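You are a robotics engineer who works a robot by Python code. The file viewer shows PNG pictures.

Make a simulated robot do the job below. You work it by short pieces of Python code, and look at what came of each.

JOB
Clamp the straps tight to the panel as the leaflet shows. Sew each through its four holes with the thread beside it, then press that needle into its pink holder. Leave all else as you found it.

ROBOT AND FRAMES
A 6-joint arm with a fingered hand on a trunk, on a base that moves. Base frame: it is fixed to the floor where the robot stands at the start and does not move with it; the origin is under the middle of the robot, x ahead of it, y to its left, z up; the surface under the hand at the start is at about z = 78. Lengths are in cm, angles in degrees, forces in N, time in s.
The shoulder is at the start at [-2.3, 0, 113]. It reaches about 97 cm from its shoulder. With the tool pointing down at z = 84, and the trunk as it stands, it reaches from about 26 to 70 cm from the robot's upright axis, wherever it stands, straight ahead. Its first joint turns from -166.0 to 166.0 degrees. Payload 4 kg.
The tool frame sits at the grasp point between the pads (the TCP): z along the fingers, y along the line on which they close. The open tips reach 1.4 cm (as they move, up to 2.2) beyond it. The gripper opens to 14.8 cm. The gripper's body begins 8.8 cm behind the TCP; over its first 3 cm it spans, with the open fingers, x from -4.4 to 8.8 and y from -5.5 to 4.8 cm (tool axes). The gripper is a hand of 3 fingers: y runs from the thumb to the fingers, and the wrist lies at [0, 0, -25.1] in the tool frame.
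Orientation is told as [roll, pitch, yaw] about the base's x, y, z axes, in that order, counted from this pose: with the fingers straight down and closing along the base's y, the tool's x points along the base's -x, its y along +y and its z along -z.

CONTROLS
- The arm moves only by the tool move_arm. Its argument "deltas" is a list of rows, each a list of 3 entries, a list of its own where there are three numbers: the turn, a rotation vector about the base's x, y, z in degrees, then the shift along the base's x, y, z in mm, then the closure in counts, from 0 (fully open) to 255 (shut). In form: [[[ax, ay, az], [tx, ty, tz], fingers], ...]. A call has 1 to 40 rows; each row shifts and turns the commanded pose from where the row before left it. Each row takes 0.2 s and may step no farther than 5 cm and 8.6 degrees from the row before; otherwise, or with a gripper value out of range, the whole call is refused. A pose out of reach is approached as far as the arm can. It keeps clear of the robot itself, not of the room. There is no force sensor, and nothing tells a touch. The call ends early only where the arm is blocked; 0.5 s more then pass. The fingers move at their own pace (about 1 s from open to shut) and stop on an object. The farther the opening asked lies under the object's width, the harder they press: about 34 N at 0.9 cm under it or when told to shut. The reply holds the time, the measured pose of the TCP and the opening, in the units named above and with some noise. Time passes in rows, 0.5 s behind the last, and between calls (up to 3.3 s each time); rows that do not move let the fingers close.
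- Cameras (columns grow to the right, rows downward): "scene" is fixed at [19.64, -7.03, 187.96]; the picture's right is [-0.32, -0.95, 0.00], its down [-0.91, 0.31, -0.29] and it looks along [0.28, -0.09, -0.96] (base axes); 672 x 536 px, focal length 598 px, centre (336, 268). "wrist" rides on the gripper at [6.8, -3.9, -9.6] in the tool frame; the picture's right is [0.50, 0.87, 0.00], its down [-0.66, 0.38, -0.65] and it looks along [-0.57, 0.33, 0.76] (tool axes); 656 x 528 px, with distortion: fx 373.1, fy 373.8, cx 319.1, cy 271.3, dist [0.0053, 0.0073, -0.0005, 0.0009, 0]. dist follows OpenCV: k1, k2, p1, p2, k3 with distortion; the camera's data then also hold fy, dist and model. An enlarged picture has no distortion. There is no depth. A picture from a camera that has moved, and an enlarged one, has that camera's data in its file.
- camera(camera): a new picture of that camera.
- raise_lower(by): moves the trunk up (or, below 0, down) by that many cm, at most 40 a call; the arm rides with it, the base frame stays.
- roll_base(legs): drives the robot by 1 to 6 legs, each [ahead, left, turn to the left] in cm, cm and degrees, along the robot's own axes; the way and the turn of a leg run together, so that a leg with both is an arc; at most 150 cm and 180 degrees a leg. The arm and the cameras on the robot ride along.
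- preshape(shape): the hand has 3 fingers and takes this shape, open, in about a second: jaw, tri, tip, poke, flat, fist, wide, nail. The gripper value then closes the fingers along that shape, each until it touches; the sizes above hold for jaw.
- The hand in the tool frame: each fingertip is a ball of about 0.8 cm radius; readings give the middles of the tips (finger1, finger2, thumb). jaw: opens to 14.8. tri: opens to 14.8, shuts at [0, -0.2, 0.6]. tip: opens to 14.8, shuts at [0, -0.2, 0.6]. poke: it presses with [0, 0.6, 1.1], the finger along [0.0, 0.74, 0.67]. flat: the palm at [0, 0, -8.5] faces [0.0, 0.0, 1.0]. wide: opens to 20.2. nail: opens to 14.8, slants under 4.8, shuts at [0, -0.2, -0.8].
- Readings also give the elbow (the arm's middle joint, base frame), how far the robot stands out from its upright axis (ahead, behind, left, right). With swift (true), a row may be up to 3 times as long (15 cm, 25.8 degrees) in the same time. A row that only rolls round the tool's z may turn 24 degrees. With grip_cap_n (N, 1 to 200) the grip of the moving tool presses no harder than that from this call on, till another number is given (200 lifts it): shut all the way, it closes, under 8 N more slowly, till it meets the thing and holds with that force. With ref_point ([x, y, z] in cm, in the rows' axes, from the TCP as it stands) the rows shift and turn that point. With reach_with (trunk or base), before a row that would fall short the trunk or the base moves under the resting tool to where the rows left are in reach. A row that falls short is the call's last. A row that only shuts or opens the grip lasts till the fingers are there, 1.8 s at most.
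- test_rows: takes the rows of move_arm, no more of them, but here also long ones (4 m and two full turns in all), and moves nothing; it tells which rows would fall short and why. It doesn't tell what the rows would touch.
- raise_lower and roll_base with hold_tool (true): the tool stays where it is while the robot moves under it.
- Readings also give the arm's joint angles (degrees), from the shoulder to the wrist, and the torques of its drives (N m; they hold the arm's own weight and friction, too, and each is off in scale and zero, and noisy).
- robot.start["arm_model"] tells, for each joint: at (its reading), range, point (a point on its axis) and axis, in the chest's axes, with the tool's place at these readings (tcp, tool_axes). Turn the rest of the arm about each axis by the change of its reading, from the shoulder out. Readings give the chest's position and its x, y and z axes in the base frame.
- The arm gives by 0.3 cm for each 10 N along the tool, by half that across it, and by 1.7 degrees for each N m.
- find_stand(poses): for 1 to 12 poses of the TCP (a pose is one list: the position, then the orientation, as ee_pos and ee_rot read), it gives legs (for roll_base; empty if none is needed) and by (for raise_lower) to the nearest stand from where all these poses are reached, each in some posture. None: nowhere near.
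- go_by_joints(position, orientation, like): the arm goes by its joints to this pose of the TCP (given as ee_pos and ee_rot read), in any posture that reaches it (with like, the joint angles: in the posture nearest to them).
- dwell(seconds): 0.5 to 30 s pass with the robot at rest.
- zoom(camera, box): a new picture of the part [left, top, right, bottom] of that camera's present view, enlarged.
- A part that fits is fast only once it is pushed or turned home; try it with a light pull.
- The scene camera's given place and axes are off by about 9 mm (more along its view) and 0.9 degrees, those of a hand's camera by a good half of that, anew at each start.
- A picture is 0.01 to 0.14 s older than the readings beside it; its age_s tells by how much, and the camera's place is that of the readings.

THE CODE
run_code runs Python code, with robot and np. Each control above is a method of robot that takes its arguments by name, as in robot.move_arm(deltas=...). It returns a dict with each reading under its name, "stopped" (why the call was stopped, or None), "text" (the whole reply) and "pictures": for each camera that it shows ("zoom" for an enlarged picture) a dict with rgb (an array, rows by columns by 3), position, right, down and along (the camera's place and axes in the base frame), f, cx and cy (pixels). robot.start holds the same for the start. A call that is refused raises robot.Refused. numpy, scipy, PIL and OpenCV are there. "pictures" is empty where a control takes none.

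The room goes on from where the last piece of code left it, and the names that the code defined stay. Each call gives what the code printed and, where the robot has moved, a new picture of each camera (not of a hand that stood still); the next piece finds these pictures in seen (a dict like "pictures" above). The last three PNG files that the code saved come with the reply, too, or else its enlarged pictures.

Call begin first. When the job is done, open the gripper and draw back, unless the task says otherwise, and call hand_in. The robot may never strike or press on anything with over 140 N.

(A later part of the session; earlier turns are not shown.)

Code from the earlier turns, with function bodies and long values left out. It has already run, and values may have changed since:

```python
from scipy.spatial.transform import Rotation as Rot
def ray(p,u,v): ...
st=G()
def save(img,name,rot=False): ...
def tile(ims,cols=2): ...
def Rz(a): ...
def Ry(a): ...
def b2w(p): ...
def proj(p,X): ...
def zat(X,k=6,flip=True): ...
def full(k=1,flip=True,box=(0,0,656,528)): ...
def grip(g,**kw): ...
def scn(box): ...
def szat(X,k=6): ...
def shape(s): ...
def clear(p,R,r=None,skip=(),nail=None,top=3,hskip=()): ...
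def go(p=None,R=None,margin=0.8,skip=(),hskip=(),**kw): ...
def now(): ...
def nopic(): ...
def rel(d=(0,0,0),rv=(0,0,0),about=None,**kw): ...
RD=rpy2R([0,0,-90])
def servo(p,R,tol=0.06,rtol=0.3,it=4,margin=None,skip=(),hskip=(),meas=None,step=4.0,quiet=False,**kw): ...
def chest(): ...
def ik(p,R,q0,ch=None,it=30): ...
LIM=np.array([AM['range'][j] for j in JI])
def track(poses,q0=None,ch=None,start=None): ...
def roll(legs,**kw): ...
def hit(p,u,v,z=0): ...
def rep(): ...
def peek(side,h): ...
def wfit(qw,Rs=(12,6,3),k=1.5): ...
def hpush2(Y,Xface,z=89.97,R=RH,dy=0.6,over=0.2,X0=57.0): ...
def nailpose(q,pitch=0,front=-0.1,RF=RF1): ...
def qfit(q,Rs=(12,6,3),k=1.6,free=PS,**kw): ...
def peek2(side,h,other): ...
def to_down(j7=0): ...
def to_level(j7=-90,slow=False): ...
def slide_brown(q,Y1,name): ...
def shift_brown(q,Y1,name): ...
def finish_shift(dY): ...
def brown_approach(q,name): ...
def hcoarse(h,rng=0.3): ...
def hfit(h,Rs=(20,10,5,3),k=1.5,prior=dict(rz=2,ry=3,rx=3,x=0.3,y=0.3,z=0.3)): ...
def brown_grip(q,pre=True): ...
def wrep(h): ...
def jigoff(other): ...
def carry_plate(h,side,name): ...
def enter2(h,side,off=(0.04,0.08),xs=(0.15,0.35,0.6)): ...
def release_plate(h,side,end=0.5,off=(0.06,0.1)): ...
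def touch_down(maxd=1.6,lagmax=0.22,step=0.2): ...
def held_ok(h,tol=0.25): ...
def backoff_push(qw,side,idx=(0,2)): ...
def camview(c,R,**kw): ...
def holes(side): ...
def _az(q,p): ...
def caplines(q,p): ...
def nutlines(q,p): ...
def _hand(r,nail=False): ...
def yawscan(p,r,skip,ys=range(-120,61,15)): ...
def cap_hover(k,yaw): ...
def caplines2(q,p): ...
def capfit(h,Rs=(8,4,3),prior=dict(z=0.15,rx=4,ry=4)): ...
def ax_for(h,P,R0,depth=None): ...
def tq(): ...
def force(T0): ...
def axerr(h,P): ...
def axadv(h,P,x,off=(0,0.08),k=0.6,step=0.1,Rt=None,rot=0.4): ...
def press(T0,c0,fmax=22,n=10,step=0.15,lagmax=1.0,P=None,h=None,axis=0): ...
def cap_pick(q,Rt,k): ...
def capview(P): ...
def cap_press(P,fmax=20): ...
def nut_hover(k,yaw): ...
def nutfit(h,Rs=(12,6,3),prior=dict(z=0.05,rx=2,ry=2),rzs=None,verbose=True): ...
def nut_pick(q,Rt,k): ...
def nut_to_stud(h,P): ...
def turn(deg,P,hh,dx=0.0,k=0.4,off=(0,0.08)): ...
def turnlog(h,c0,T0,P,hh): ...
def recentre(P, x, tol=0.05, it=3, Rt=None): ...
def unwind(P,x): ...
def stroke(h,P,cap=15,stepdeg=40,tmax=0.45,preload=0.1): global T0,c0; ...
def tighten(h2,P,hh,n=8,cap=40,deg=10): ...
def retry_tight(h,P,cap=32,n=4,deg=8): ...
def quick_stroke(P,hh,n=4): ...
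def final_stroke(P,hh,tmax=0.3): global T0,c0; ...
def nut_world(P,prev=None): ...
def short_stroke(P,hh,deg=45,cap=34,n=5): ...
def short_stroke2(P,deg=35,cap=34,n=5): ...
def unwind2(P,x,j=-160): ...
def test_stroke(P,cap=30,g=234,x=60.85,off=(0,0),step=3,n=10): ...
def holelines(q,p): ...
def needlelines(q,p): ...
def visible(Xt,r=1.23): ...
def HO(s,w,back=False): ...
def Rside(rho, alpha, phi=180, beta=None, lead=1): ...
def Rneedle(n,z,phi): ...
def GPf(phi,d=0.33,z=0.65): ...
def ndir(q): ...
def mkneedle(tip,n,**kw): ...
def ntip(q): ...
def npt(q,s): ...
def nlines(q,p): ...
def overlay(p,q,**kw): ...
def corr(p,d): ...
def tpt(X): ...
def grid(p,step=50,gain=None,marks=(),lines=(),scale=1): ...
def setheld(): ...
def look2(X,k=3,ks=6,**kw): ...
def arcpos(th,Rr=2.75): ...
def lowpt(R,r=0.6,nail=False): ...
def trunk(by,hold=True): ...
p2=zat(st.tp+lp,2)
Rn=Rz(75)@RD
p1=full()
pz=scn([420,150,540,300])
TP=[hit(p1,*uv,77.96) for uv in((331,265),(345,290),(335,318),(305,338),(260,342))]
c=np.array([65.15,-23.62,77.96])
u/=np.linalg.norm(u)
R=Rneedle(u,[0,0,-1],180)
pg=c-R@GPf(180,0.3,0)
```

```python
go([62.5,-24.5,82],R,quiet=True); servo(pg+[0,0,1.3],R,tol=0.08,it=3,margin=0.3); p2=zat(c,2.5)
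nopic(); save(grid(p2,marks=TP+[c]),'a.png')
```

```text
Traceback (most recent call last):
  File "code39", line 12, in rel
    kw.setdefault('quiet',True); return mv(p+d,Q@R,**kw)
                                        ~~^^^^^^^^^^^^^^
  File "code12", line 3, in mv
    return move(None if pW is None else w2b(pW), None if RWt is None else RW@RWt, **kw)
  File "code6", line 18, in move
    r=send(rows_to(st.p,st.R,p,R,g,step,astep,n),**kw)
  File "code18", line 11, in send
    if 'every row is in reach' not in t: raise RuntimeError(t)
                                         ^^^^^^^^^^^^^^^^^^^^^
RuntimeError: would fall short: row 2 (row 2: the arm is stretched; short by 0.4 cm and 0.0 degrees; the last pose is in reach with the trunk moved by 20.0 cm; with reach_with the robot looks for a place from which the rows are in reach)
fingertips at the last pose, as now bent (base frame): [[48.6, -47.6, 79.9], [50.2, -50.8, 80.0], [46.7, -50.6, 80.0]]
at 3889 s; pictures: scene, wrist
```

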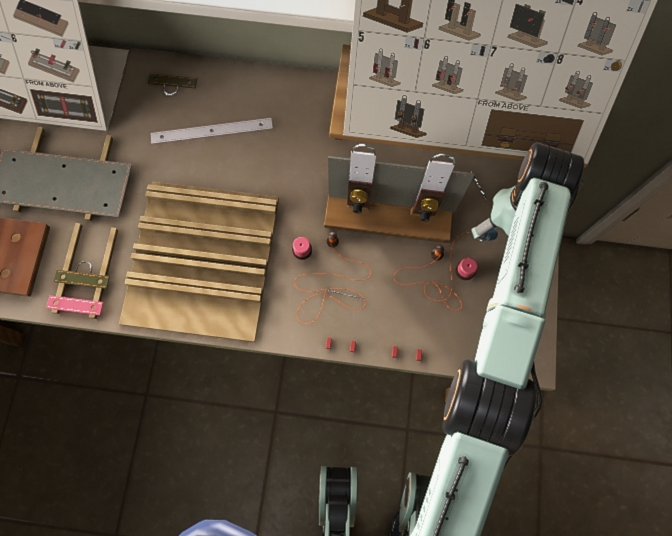

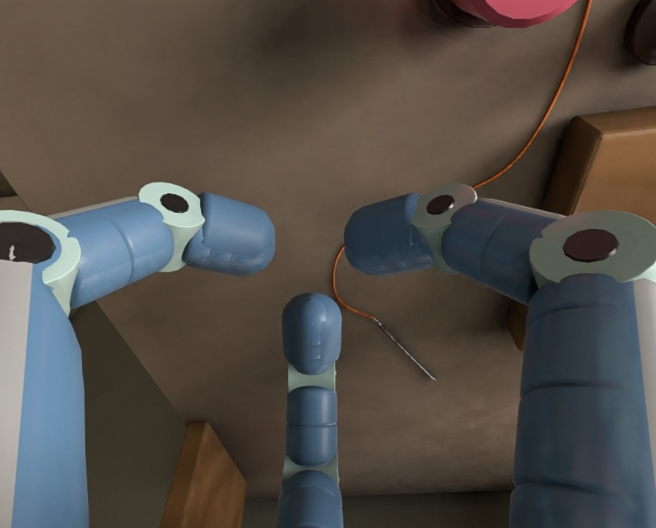

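```python
go([60,-25,85],quiet=True); trunk(20); roll([[8,-2,0]],hold_tool=True); print(st.last['joint angles'])
go([62.5,-24.5,82],R,quiet=True); servo(pg+[0,0,1.3],R,tol=0.08,it=3,margin=0.3); p2=zat(c,2.5)
nopic(); save(grid(p2,marks=TP+[c]),'a.png')
```

```text
trunk None [-25.9, 5.8] [ 59.93 -24.78  84.86] [13.4, 54.8, 0.0, 57.3, 2.2, 59.8, -65.4]
base [  4.99 -13.38   0.  ] 2.2799999999999976 None
[13.3, 42.2, 0.0, 84.0, 2.7, 45.7, -66.0]
servo 3 at [ 65.35 -23.5   79.22] err [-0.02  0.12  0.04] [0.01 0.09 0.15] w 2.47
at 3908 s; pictures: scene, wrist, z.png, a.png
```

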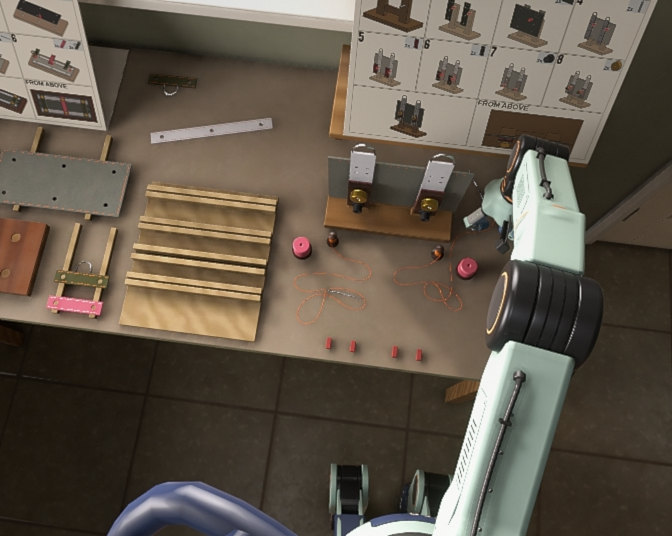

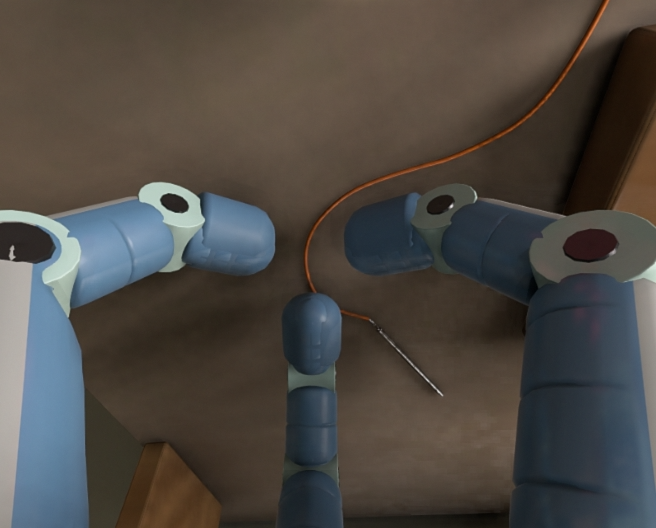

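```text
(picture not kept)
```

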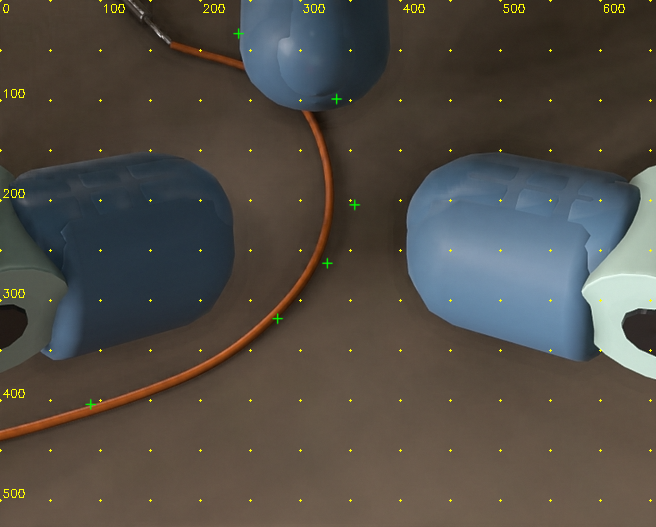

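```python
print(hit(p2,170,43,78.0).round(2)); c=hit(p2,315,255,77.96); pg=c-R@GPf(180,0.3,0)
servo(pg+[0,0,0.9],R,tol=0.08,it=2); touch_down(maxd=1.0,step=0.15)
grip(255,grip_cap_n=5); robot.dwell(seconds=0.7); now(); print(st.tips.tolist()); p3=zat(c,2.5)
rel([-0.3,0,1.2],step=0.3); now(); p4=zat(st.tp,2.5); print(st.tips.tolist())
nopic(); save(tile([grid(p3),grid(p4)],2),'a.png')
```

```text
[ 69.83 -21.69  78.  ]
servo 2 at [ 65.5  -23.12  78.8 ] err [-0.03 -0.12  0.06] [-0.03 -0.19 -0.19] w 2.47
z 78.73 lag 0.08 dT -0.4
z 78.45 lag -0.04 dT 0.6
z 78.38 lag 0.04 dT 0.2
z 78.21 lag 0.01 dT 0.0
z 78.13 lag 0.08 dT -0.8
z 78.00 lag 0.11 dT 2.0
[[0.7, 0.44, -0.58], [-0.5, 0.29, -0.67], [-0.01, -0.47, -0.59]]
[[0.58, 0.4, -0.62], [-0.5, 0.29, -0.67], [-0.01, -0.47, -0.59]]
at 3927 s; pictures: scene, wrist, z.png, a.png
```

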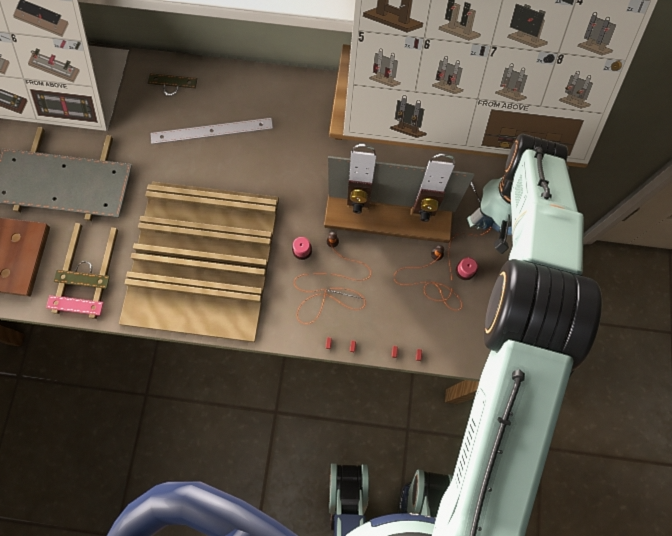

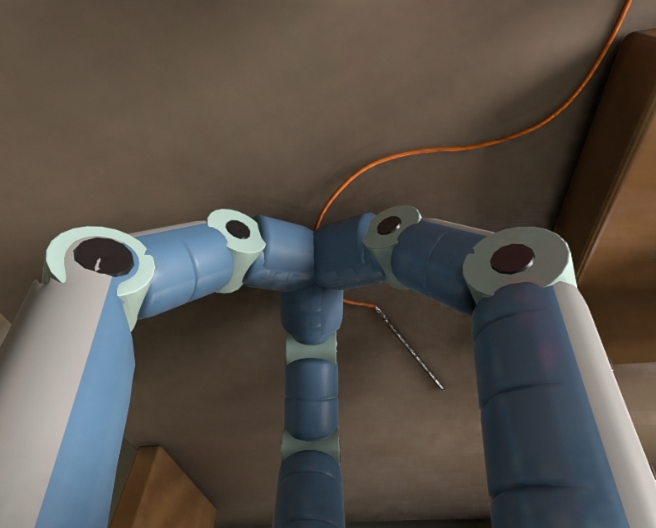

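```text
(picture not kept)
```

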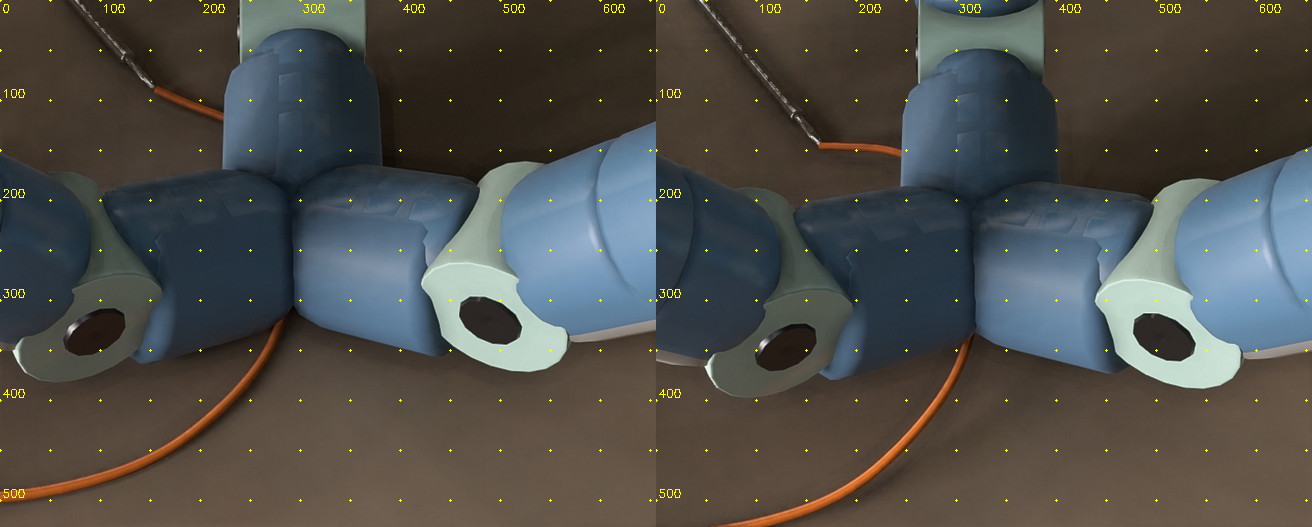

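```python
rel([-4,-2.0,0.5],step=0.3); now(); p4=full(); pz=scn([420,150,540,300])
nopic(); save(tile([grid(p4),grid(pz)],2),'a.png')
```

```text
at 3935 s; pictures: scene, wrist, z.png, a.png
```

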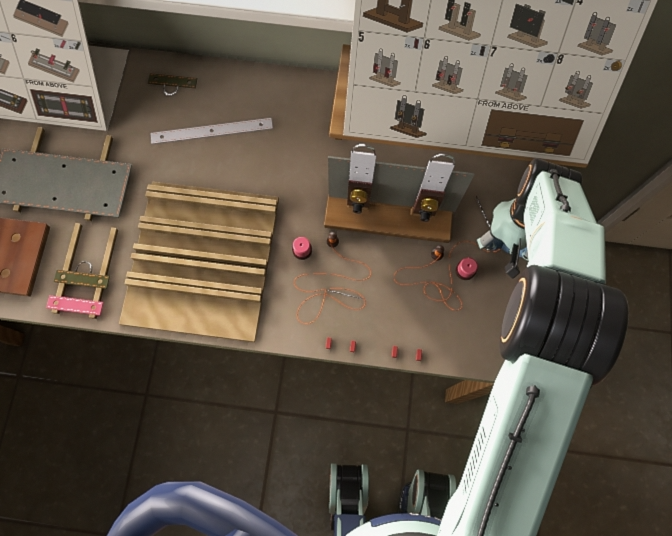

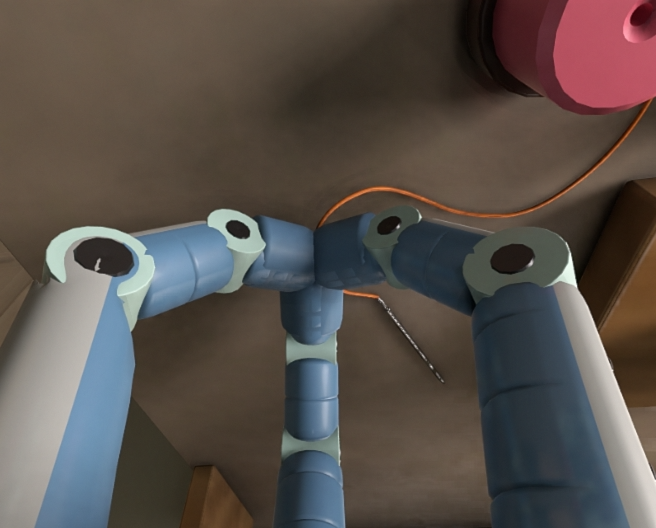

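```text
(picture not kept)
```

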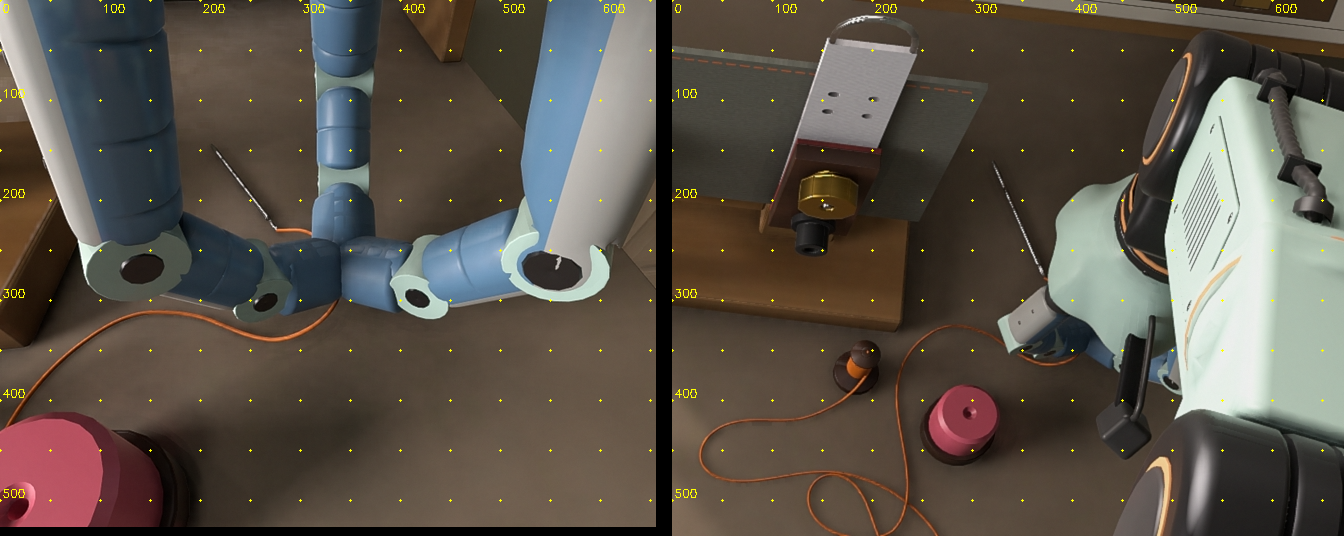

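```python
rel([-5,-2.0,1.0],step=0.4); now(); pa=scn([420,180,540,330])
rel([0,1,6],step=0.4); now(); pb=full()
nopic(); save(tile([grid(pa),grid(pb)],2),'a.png'); print(st.tp.round(1))
```

```text
[ 56.2 -26.1  86.7]
at 3947 s; pictures: scene, wrist, z.png, a.png
```

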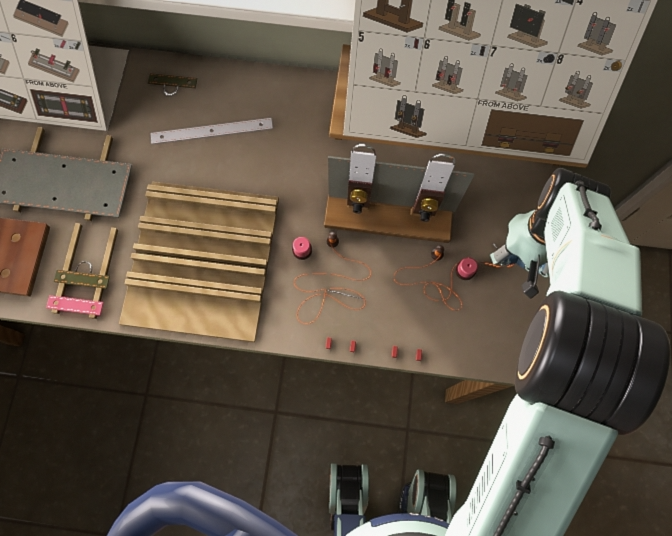

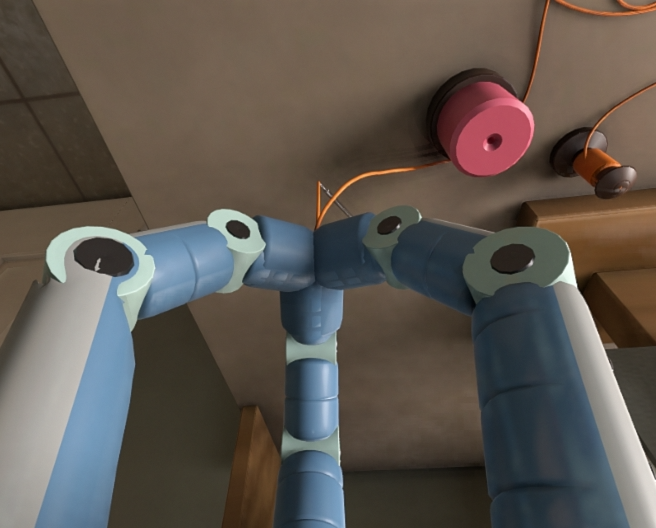

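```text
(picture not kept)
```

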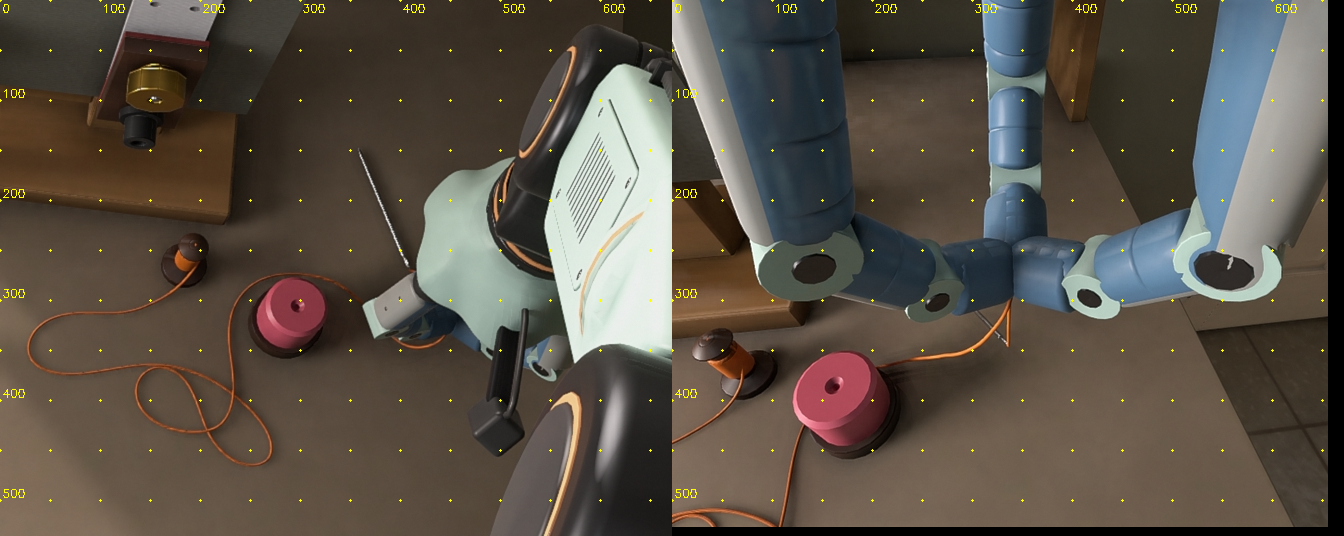

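```python
o,d=ray(pb,336,345); 
for z in(78,79,80,81,82,83): print(z,hit(pb,336,345,z).round(2))
rel([0,0,2.5],step=0.4); now(); pb2=full(); print(st.tp.round(2))
nopic(); save(tile([grid(pb2),grid(zat([57,-25.5,80],3))],2),'a.png')
```

```text
78 [ 58.07 -26.13  78.  ]
79 [ 57.55 -26.06  79.  ]
80 [ 57.04 -25.99  80.  ]
81 [ 56.52 -25.92  81.  ]
82 [ 56.01 -25.85  82.  ]
83 [ 55.5  -25.77  83.  ]
[ 56.38 -26.1   89.16]
at 3953 s; pictures: scene, wrist, z.png, a.png
```

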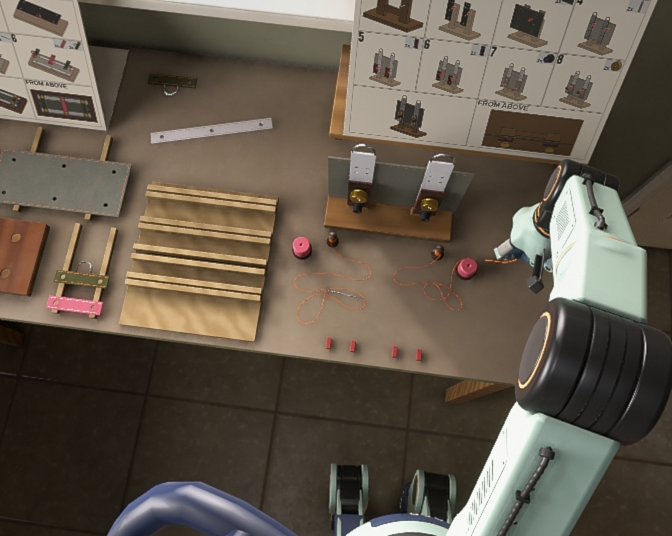

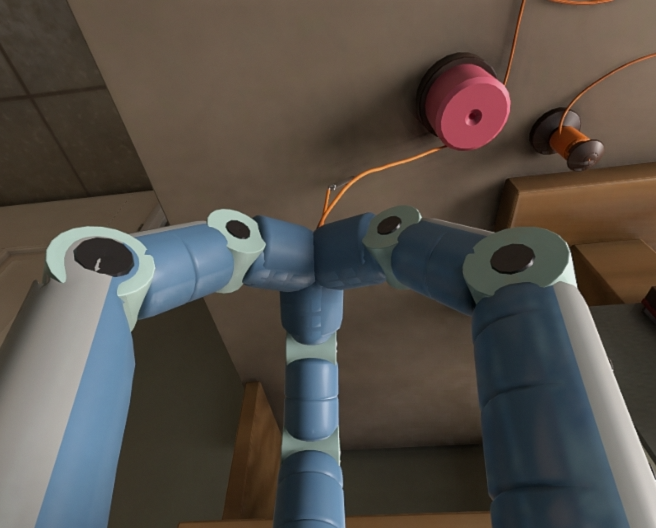

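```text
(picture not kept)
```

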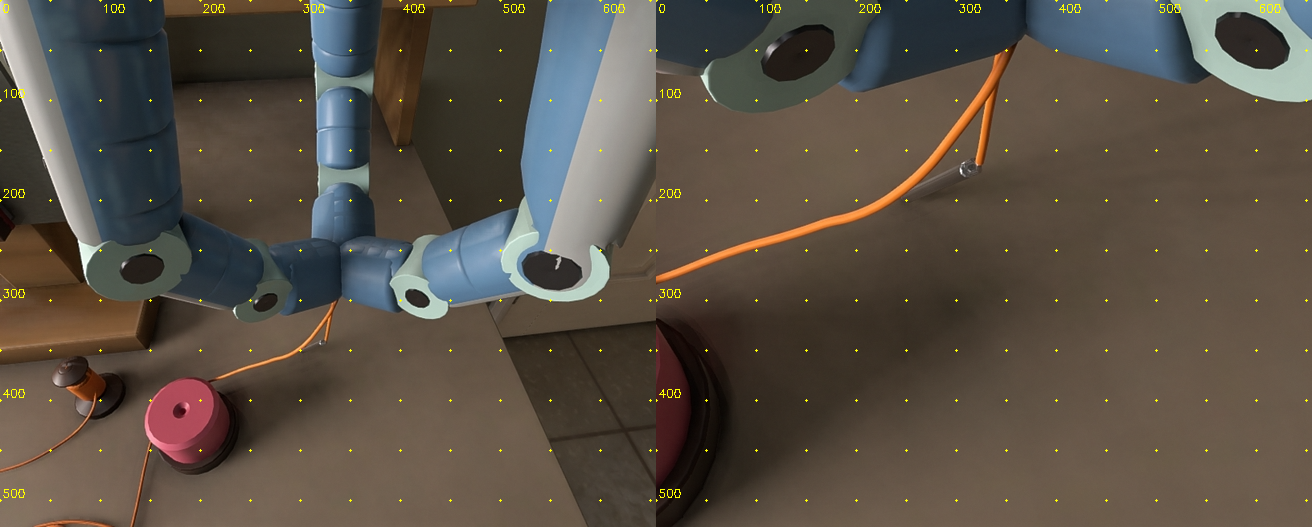

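```python
def chest_at(X,Y,hd,dz=0):
    cp,cR=chest(); r=st.last; b=b2w(r['robot x, y, heading'][:2]+[0]); a=r['robot x, y, heading'][2]+25.88; Q=Rz(hd-a)
    return np.array([X,Y,dz])+Q@(cp-b),Q@cR
def iksol(p,R,ch,q0s=([10,30,100,0,45,0],[10,30,100,0,45,120],[10,30,100,0,45,-120],[0,40,110,0,-80,0],[0,40,110,0,-80,120],[0,40,110,0,-80,-120])):
    out=[]
    for q0 in q0s:
        q,e=ik(p,R,q0,ch,it=80); q[3]=(q[3]+180)%360-180; q[5]=(q[5]+180)%360-180
        if e<0.05 and not any(np.abs(q-o).max()<2 for o in out): out.append(q)
    return [(o.round(0).tolist(),round(np.minimum(o-LIM[:,0],LIM[:,1]-o).min())) for o in out]
GN=np.array([0,-0.15,0.1])
for rho in(55,60,65,70,75,80):
    s=''
    for al in(0,8,12):
        R=Rside(rho,al); n=-R[:,0]; Hc=HO('R','UO')+[0.45,0,0]
        for d in np.arange(5.5,1.5,-0.05):
            c_=clear(Hc-n*(d+0.45)-R@GN,R,r=0.6,top=1,nail=True)[0]
            if c_[0]<0.1: break
        s+=' %d:%.2f %s |'%(al,d,c_[1:])
    print(rho,s)
R=Rside(70,8); p=HO('R','UO')+R[:,0]*4-R@GN
for X,Y,hd in((5,-13,2),(5,-30,2),(10,-30,2),(10,-40,10),(12,-45,20),(5,-45,10)):
    print((X,Y,hd),iksol(p,R,chest_at(X,Y,hd)))
```

```text
55  0:4.70 ('SR', 'f21') | 8:4.25 ('SR', 'f21') | 12:4.05 ('SR', 'f21') |
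60  0:4.25 ('SR', 'f21') | 8:3.90 ('SR', 'f21') | 12:3.70 ('SR', 'f21') |
65  0:3.90 ('SR', 'f21') | 8:3.60 ('SR', 'f21') | 12:3.45 ('SR', 'f21') |
70  0:3.65 ('SR', 'f21') | 8:3.45 ('SR', 'f21') | 12:3.30 ('SR', 'f21') |
75  0:3.45 ('SR', 'f21') | 8:3.25 ('SR', 'f21') | 12:3.15 ('SR', 'f21') |
80  0:3.50 ('PJ', 'f21') | 8:3.15 ('PJ', 'f21') | 12:3.05 ('SR', 'f21') |
(5, -13, 2) [([22.0, 43.0, 87.0, 70.0, 85.0, -142.0], 30), ([22.0, 43.0, 87.0, -110.0, -85.0, 37.0], 30)]
(5, -30, 2) [([5.0, 39.0, 96.0, 82.0, 72.0, -144.0], 28), ([5.0, 39.0, 96.0, -98.0, -72.0, 36.0], 43)]
(10, -30, 2) [([6.0, 34.0, 107.0, 84.0, 71.0, -150.0], 22), ([5.0, 34.0, 107.0, -96.0, -71.0, 30.0], 40)]
(10, -40, 10) [([1.0, 34.0, 106.0, 94.0, 65.0, -149.0], 23), ([1.0, 34.0, 106.0, -86.0, -65.0, 31.0], 41)]
(12, -45, 20) [([5.0, 33.0, 108.0, 101.0, 62.0, -151.0], 21), ([5.0, 33.0, 108.0, -79.0, -62.0, 29.0], 39)]
(5, -45, 10) [([-3.0, 40.0, 92.0, 93.0, 61.0, -141.0], 31), ([-3.0, 40.0, 92.0, -87.0, -61.0, 39.0], 54)]
at 3953 s; pictures: none, as the robot has not moved
```

```python
rel([-4,-0.3,-3],step=0.4); rel([-4,0,-4],step=0.4); rel([-3,0,-2.6],step=0.4); now(); print(st.tp.round(2))
grip(170,grip_cap_n=5); robot.dwell(seconds=1); rel([0,0,4],step=0.8); rel([4,0,0]); now(); p1=full()
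nopic(); save(tile([grid(p1),grid(scn([420,220,540,340]))],2),'a.png')
```

```text
[ 45.08 -26.5   79.6 ]
at 3972 s; pictures: scene, wrist, z.png, a.png
```

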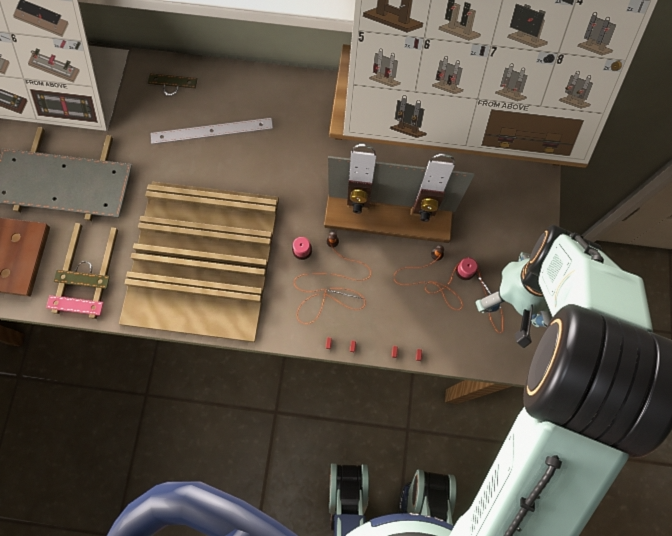

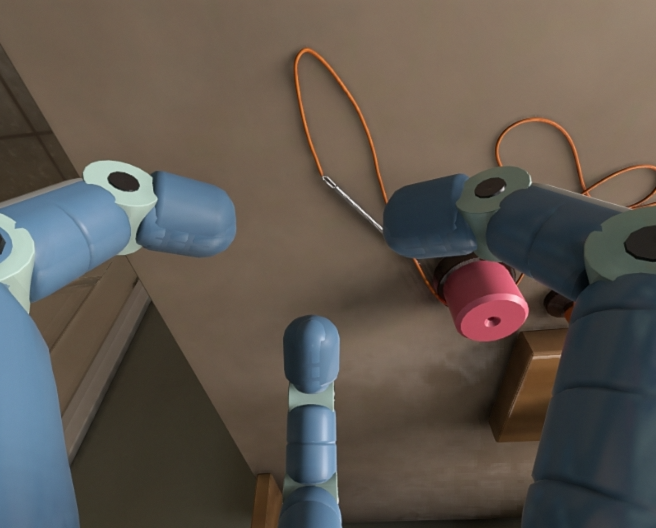

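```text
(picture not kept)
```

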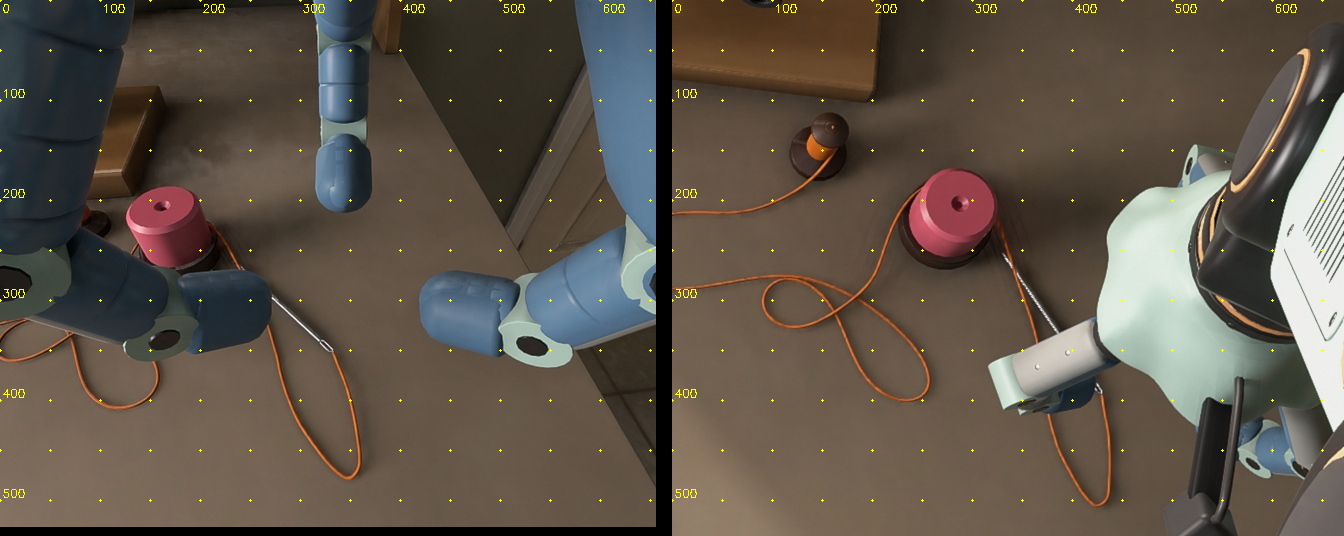

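```python
pz=scn([420,220,540,340]); a=hit(pz,331,254,78.05); b=hit(p1,331,349,78.02); print(a.round(2),b.round(2),np.linalg.norm(a-b))
n=(hit(p1,275,298,78.02)-b); n/=np.linalg.norm(n); print(n)
R=Rneedle(n,[0,0,-1],180); c=b+n*1.55; grip(212,grip_cap_n=5); pg=c-R@GPf(180,0.3,0)
servo(pg+[0,0,2.0],R,tol=0.1,it=2,margin=0.5); p2=zat(c+n,2); print(st.last['joint angles'])
nopic(); save(grid(p2,marks=[b,b+n*7.1,c],scale=1.4),'a.png')
```

```text
[ 54.59 -21.51  78.05] [ 49.14 -25.8   78.02] 6.938764149190101
[0.781 0.624 0.   ]
servo 2 at [ 50.24 -24.6   80.04] err [-0.08  0.   -0.02] [0.1  0.1  0.04] w 2.49
[15.3, 37.9, 0.0, 105.7, 4.6, 28.1, -145.6]
at 3982 s; pictures: scene, wrist, z.png, a.png
```

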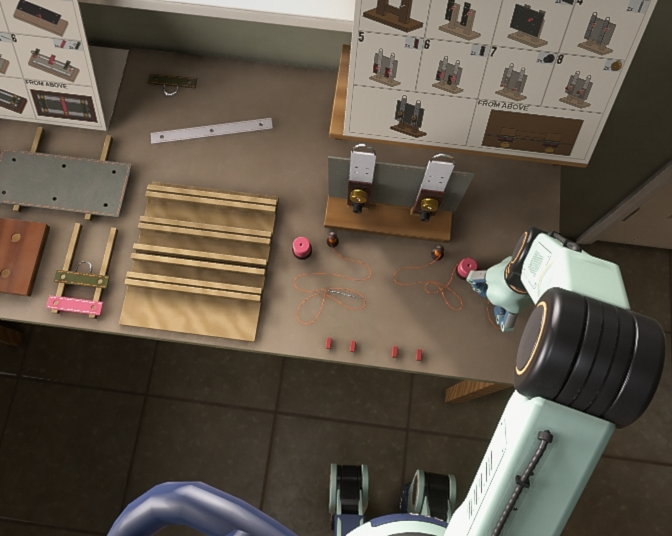

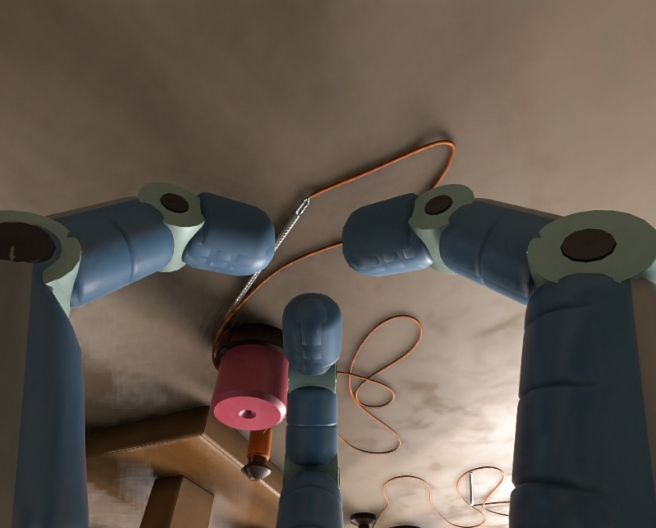

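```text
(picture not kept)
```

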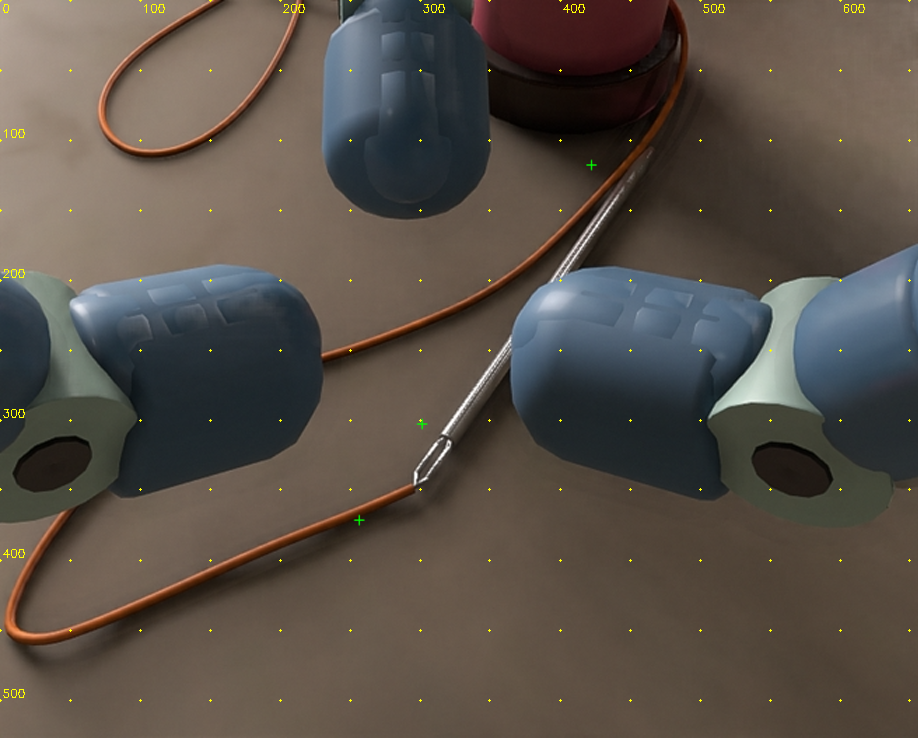

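```python
def orange(p):
    a=p['rgb'].astype(int); return (a[...,0]>a[...,1]*1.45)&(a[...,1]>a[...,2]*1.35)&(a[...,0]>90)
def eye_end(p,guess,dirW,rad=1.2):
    m=orange(p); v,u=np.nonzero(m); g=proj(p,guess); s=p['f']/np.linalg.norm(guess-p['position']); k=np.hypot(u-g[0],v-g[1])<rad*s
    d=proj(p,guess+dirW*0.1)-g; d/=np.linalg.norm(d); t=(u[k]-g[0])*d[0]+(v[k]-g[1])*d[1]; j=t>t.max()-0.08*s; return u[k][j].mean(),v[k][j].mean()
b=hit(p2,298,346,78.02); a=hit(p2,466,107,78.02); n=(a-b)/np.linalg.norm(a-b); print(b.round(2),n.round(2),np.linalg.norm(a-b)); td=b-hit(p2,200,392,78); td/=np.linalg.norm(td)
R=Rneedle(n,[0,0,-1],180)
for h in(1.2,0.75):
    now(); p3=zat(b,2); uv=eye_end(p3,b,td); b=hit(p3,*uv,78.0); print(np.round(uv),b.round(2))
    c=b+n*1.55; c[2]=78; pg=c-R@GPf(180,0.3,0); servo(pg+[0,0,h],R,tol=0.12,it=1)
p3=zat(b,2); uv=eye_end(p3,b,td); b2=hit(p3,*uv,78.0); print(b2.round(2))
nopic(); save(grid(p3,marks=[b,b+n*7.1,c],scale=1.4),'a.png')
```

```text
[ 49.96 -25.62  78.02] [0.81 0.59 0.  ] 7.159765234109676
[326. 252.] [ 50.04 -25.41  78.  ]
servo 1 at [ 51.11 -24.33  79.31] err [ 0.01  0.08 -0.11] [-0.23 -0.01 -0.05] w 2.49
[330. 254.] [ 50.16 -25.27  78.  ]
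servo 1 at [ 51.22 -24.15  78.7 ] err [0.01 0.03 0.05] [-0.3   0.01 -0.07] w 2.44
[ 50.24 -25.15  78.  ]
at 3991 s; pictures: scene, wrist, z.png, a.png
```

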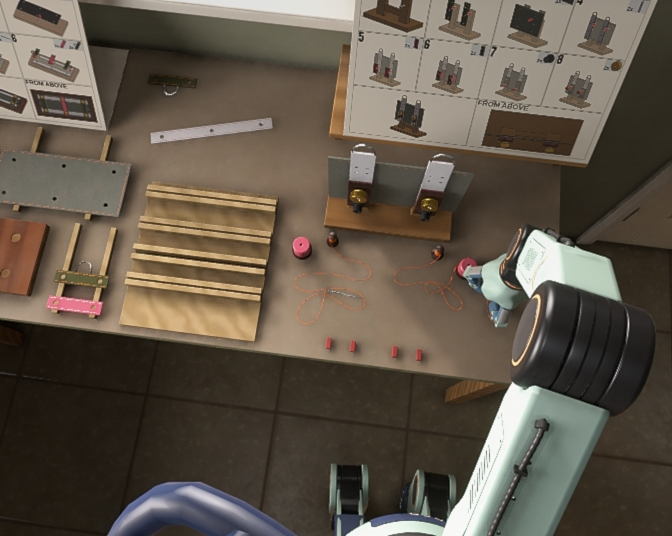

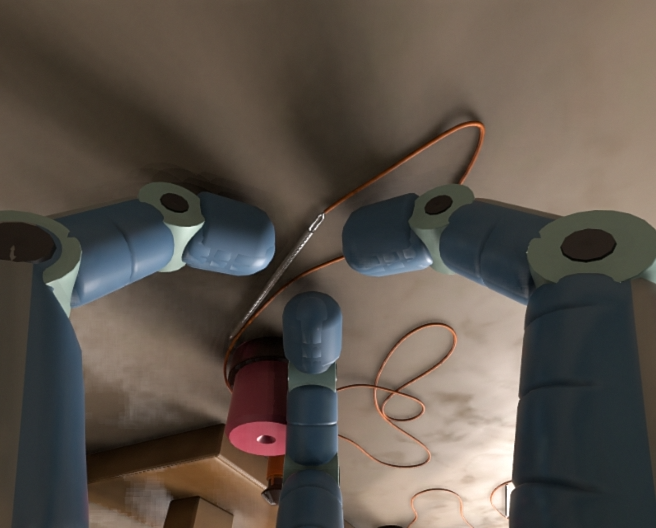

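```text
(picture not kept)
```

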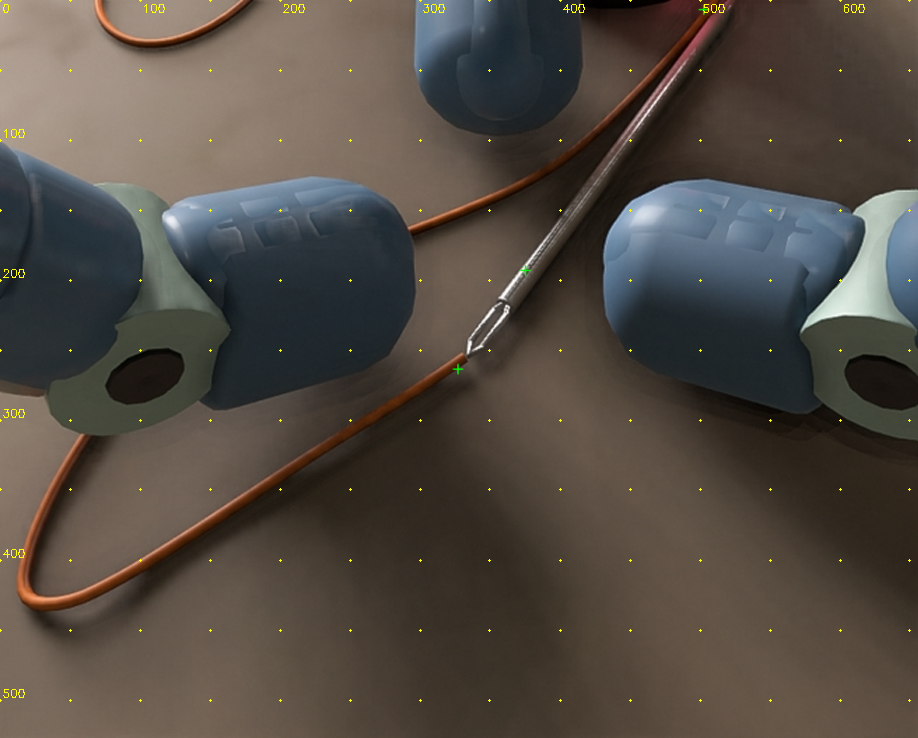

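```python
rel([0.05,0.05,78.08-st.tp[2]],step=0.2); now(); print(st.tp.round(2),st.tips.tolist())
grip(255,grip_cap_n=5); robot.dwell(seconds=0.7); now(); print(st.tips.tolist()); p3=zat(tpt([-1,0,0]),2)
rel([-0.3,-0.2,1.6],step=0.3); now(); p4=zat(tpt([-1,0,0]),2); print(st.tips.tolist())
nopic(); save(tile([grid(p3),grid(p4)],2),'a.png')
```

```text
[ 51.04 -24.05  78.19] [[1.63, 1.04, -0.79], [-1.65, 0.94, -0.83], [0.05, -2.05, -0.81]]
[[0.7, 0.41, -0.63], [-0.54, 0.35, -0.66], [0.01, -0.69, -0.6]]
[[0.68, 0.37, -0.55], [-0.54, 0.35, -0.66], [0.01, -0.69, -0.6]]
at 4002 s; pictures: scene, wrist, z.png, a.png
```

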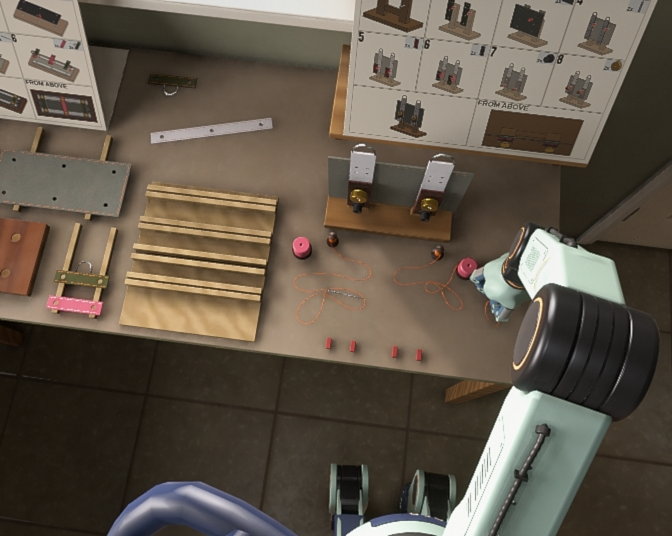

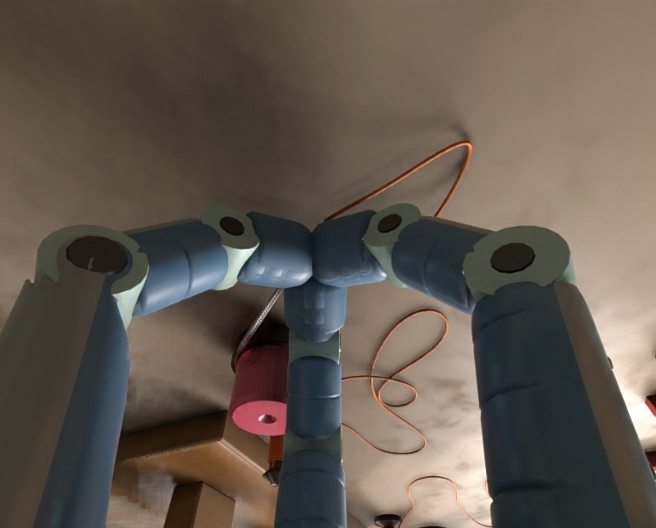

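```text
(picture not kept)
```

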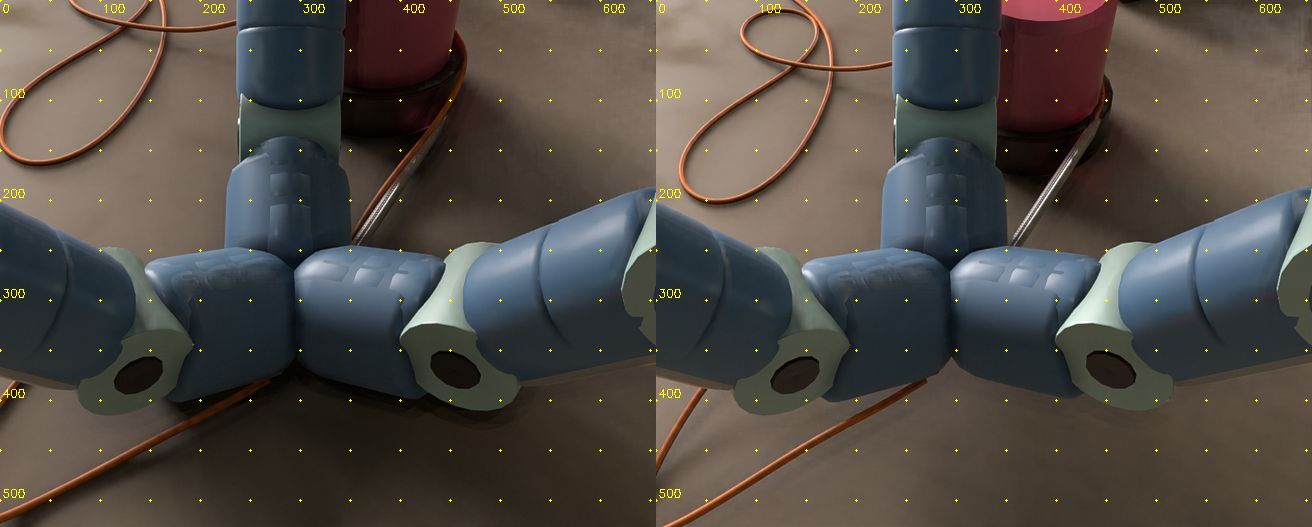

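```python
NT=np.array([-5.5,-0.2,0.15]); NE=np.array([1.6,-0.2,0.15]); setheld()
rel([-1,0,8],step=0.6); now(); p1=full()
go([49,-17,92],Rneedle([1,0,0],[0,0,-1],180),quiet=True,step=1,astep=4); now(); p2=full(); print(st.tips.tolist(),st.last['joint angles'])
nopic(); save(tile([grid(p1),grid(p2)],2),'a.png')
```

```text
[[0.55, 0.38, -0.6], [-0.32, 0.39, -0.63], [0.0, -0.63, -0.58]] [6.5, 21.4, 0.0, 110.5, 1.6, 39.7, -95.5]
at 4013 s; pictures: scene, wrist, z.png, a.png
```

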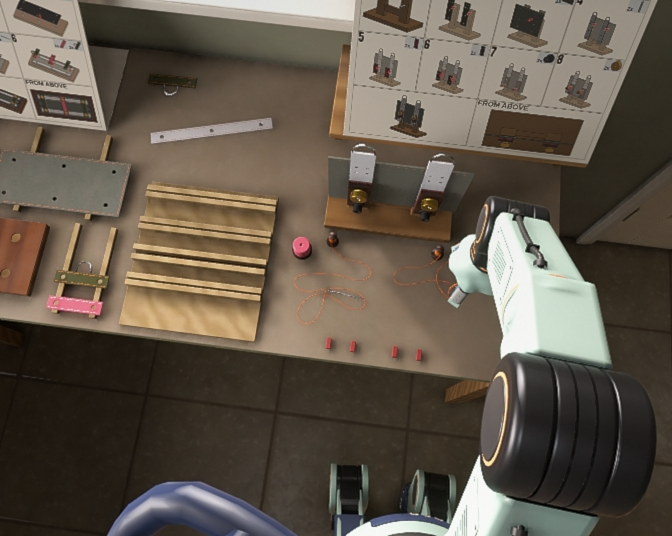

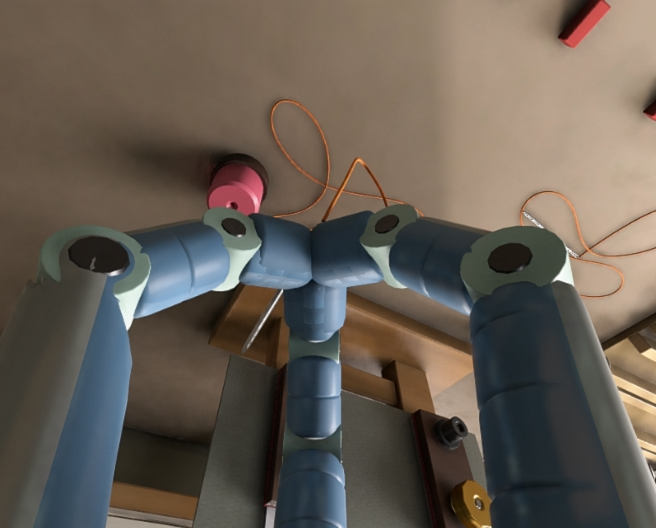

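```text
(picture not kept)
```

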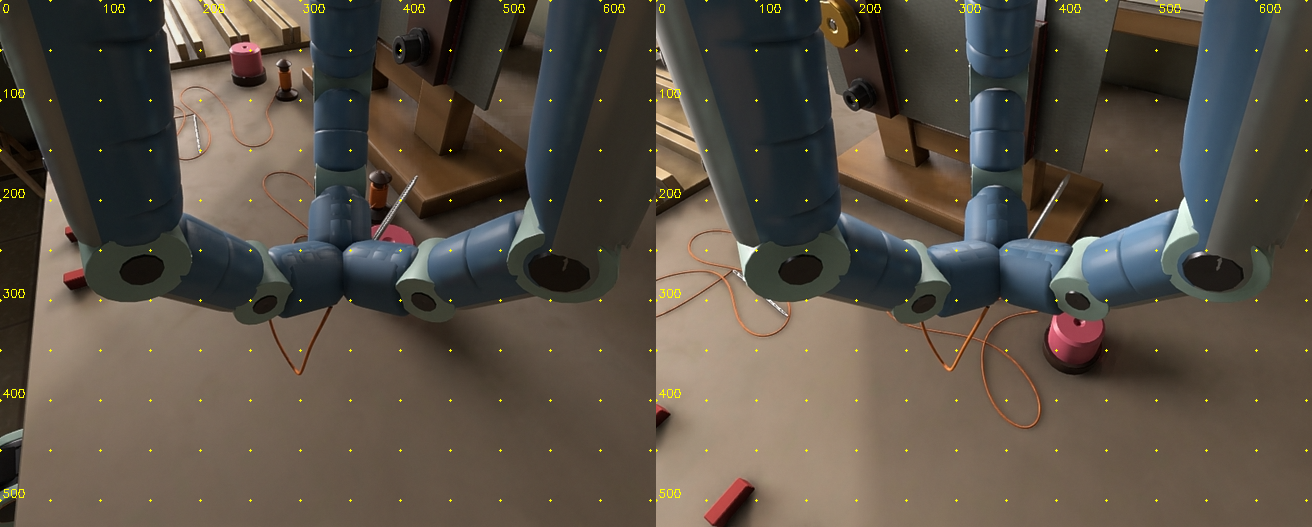

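```python
Hc=HO('R','UO'); Ri=Rside(76,8); n=-Ri[:,0]
pi=Hc-n*2.0-Ri@NT
qs=track([([50,-14,98],Rside(35,4)),(pi-[2,0,0],Ri),(pi,Ri)])
go([50,-14,98],Rside(35,4),quiet=True,step=1.5,astep=4); go(pi-[2,0,0],Ri,quiet=True,step=1.5,astep=4); go(pi,Ri,quiet=True,step=0.5); now(); print(st.tips.tolist(),st.last['joint angles'])
pw=zat(tpt(NT),5); pz=szat(tpt(NT),6)
nopic(); save(tile([grid(pw,marks=[tpt(NT),Hc]),grid(pz,marks=[tpt(NT),Hc]),grid(full())],2),'a.png')
```

```text
q [  21.   22.  107.   44.   60. -136.] min|j6| 41  limit margin 36  minJ2 20 err 0.00
  q [  24.   41.   99.   73.   88. -151.] min|j6| 64  limit margin 21  minJ2 24 err 0.00
  q [  24.   43.   95.   74.   88. -149.] min|j6| 88  limit margin 23  minJ2 43 err 0.00
[[0.55, 0.38, -0.6], [-0.32, 0.39, -0.63], [0.0, -0.63, -0.58]] [23.5, 42.6, 0.0, 94.5, 73.6, 88.4, -148.8]
at 4024 s; pictures: scene, wrist, z.png, a.png
```

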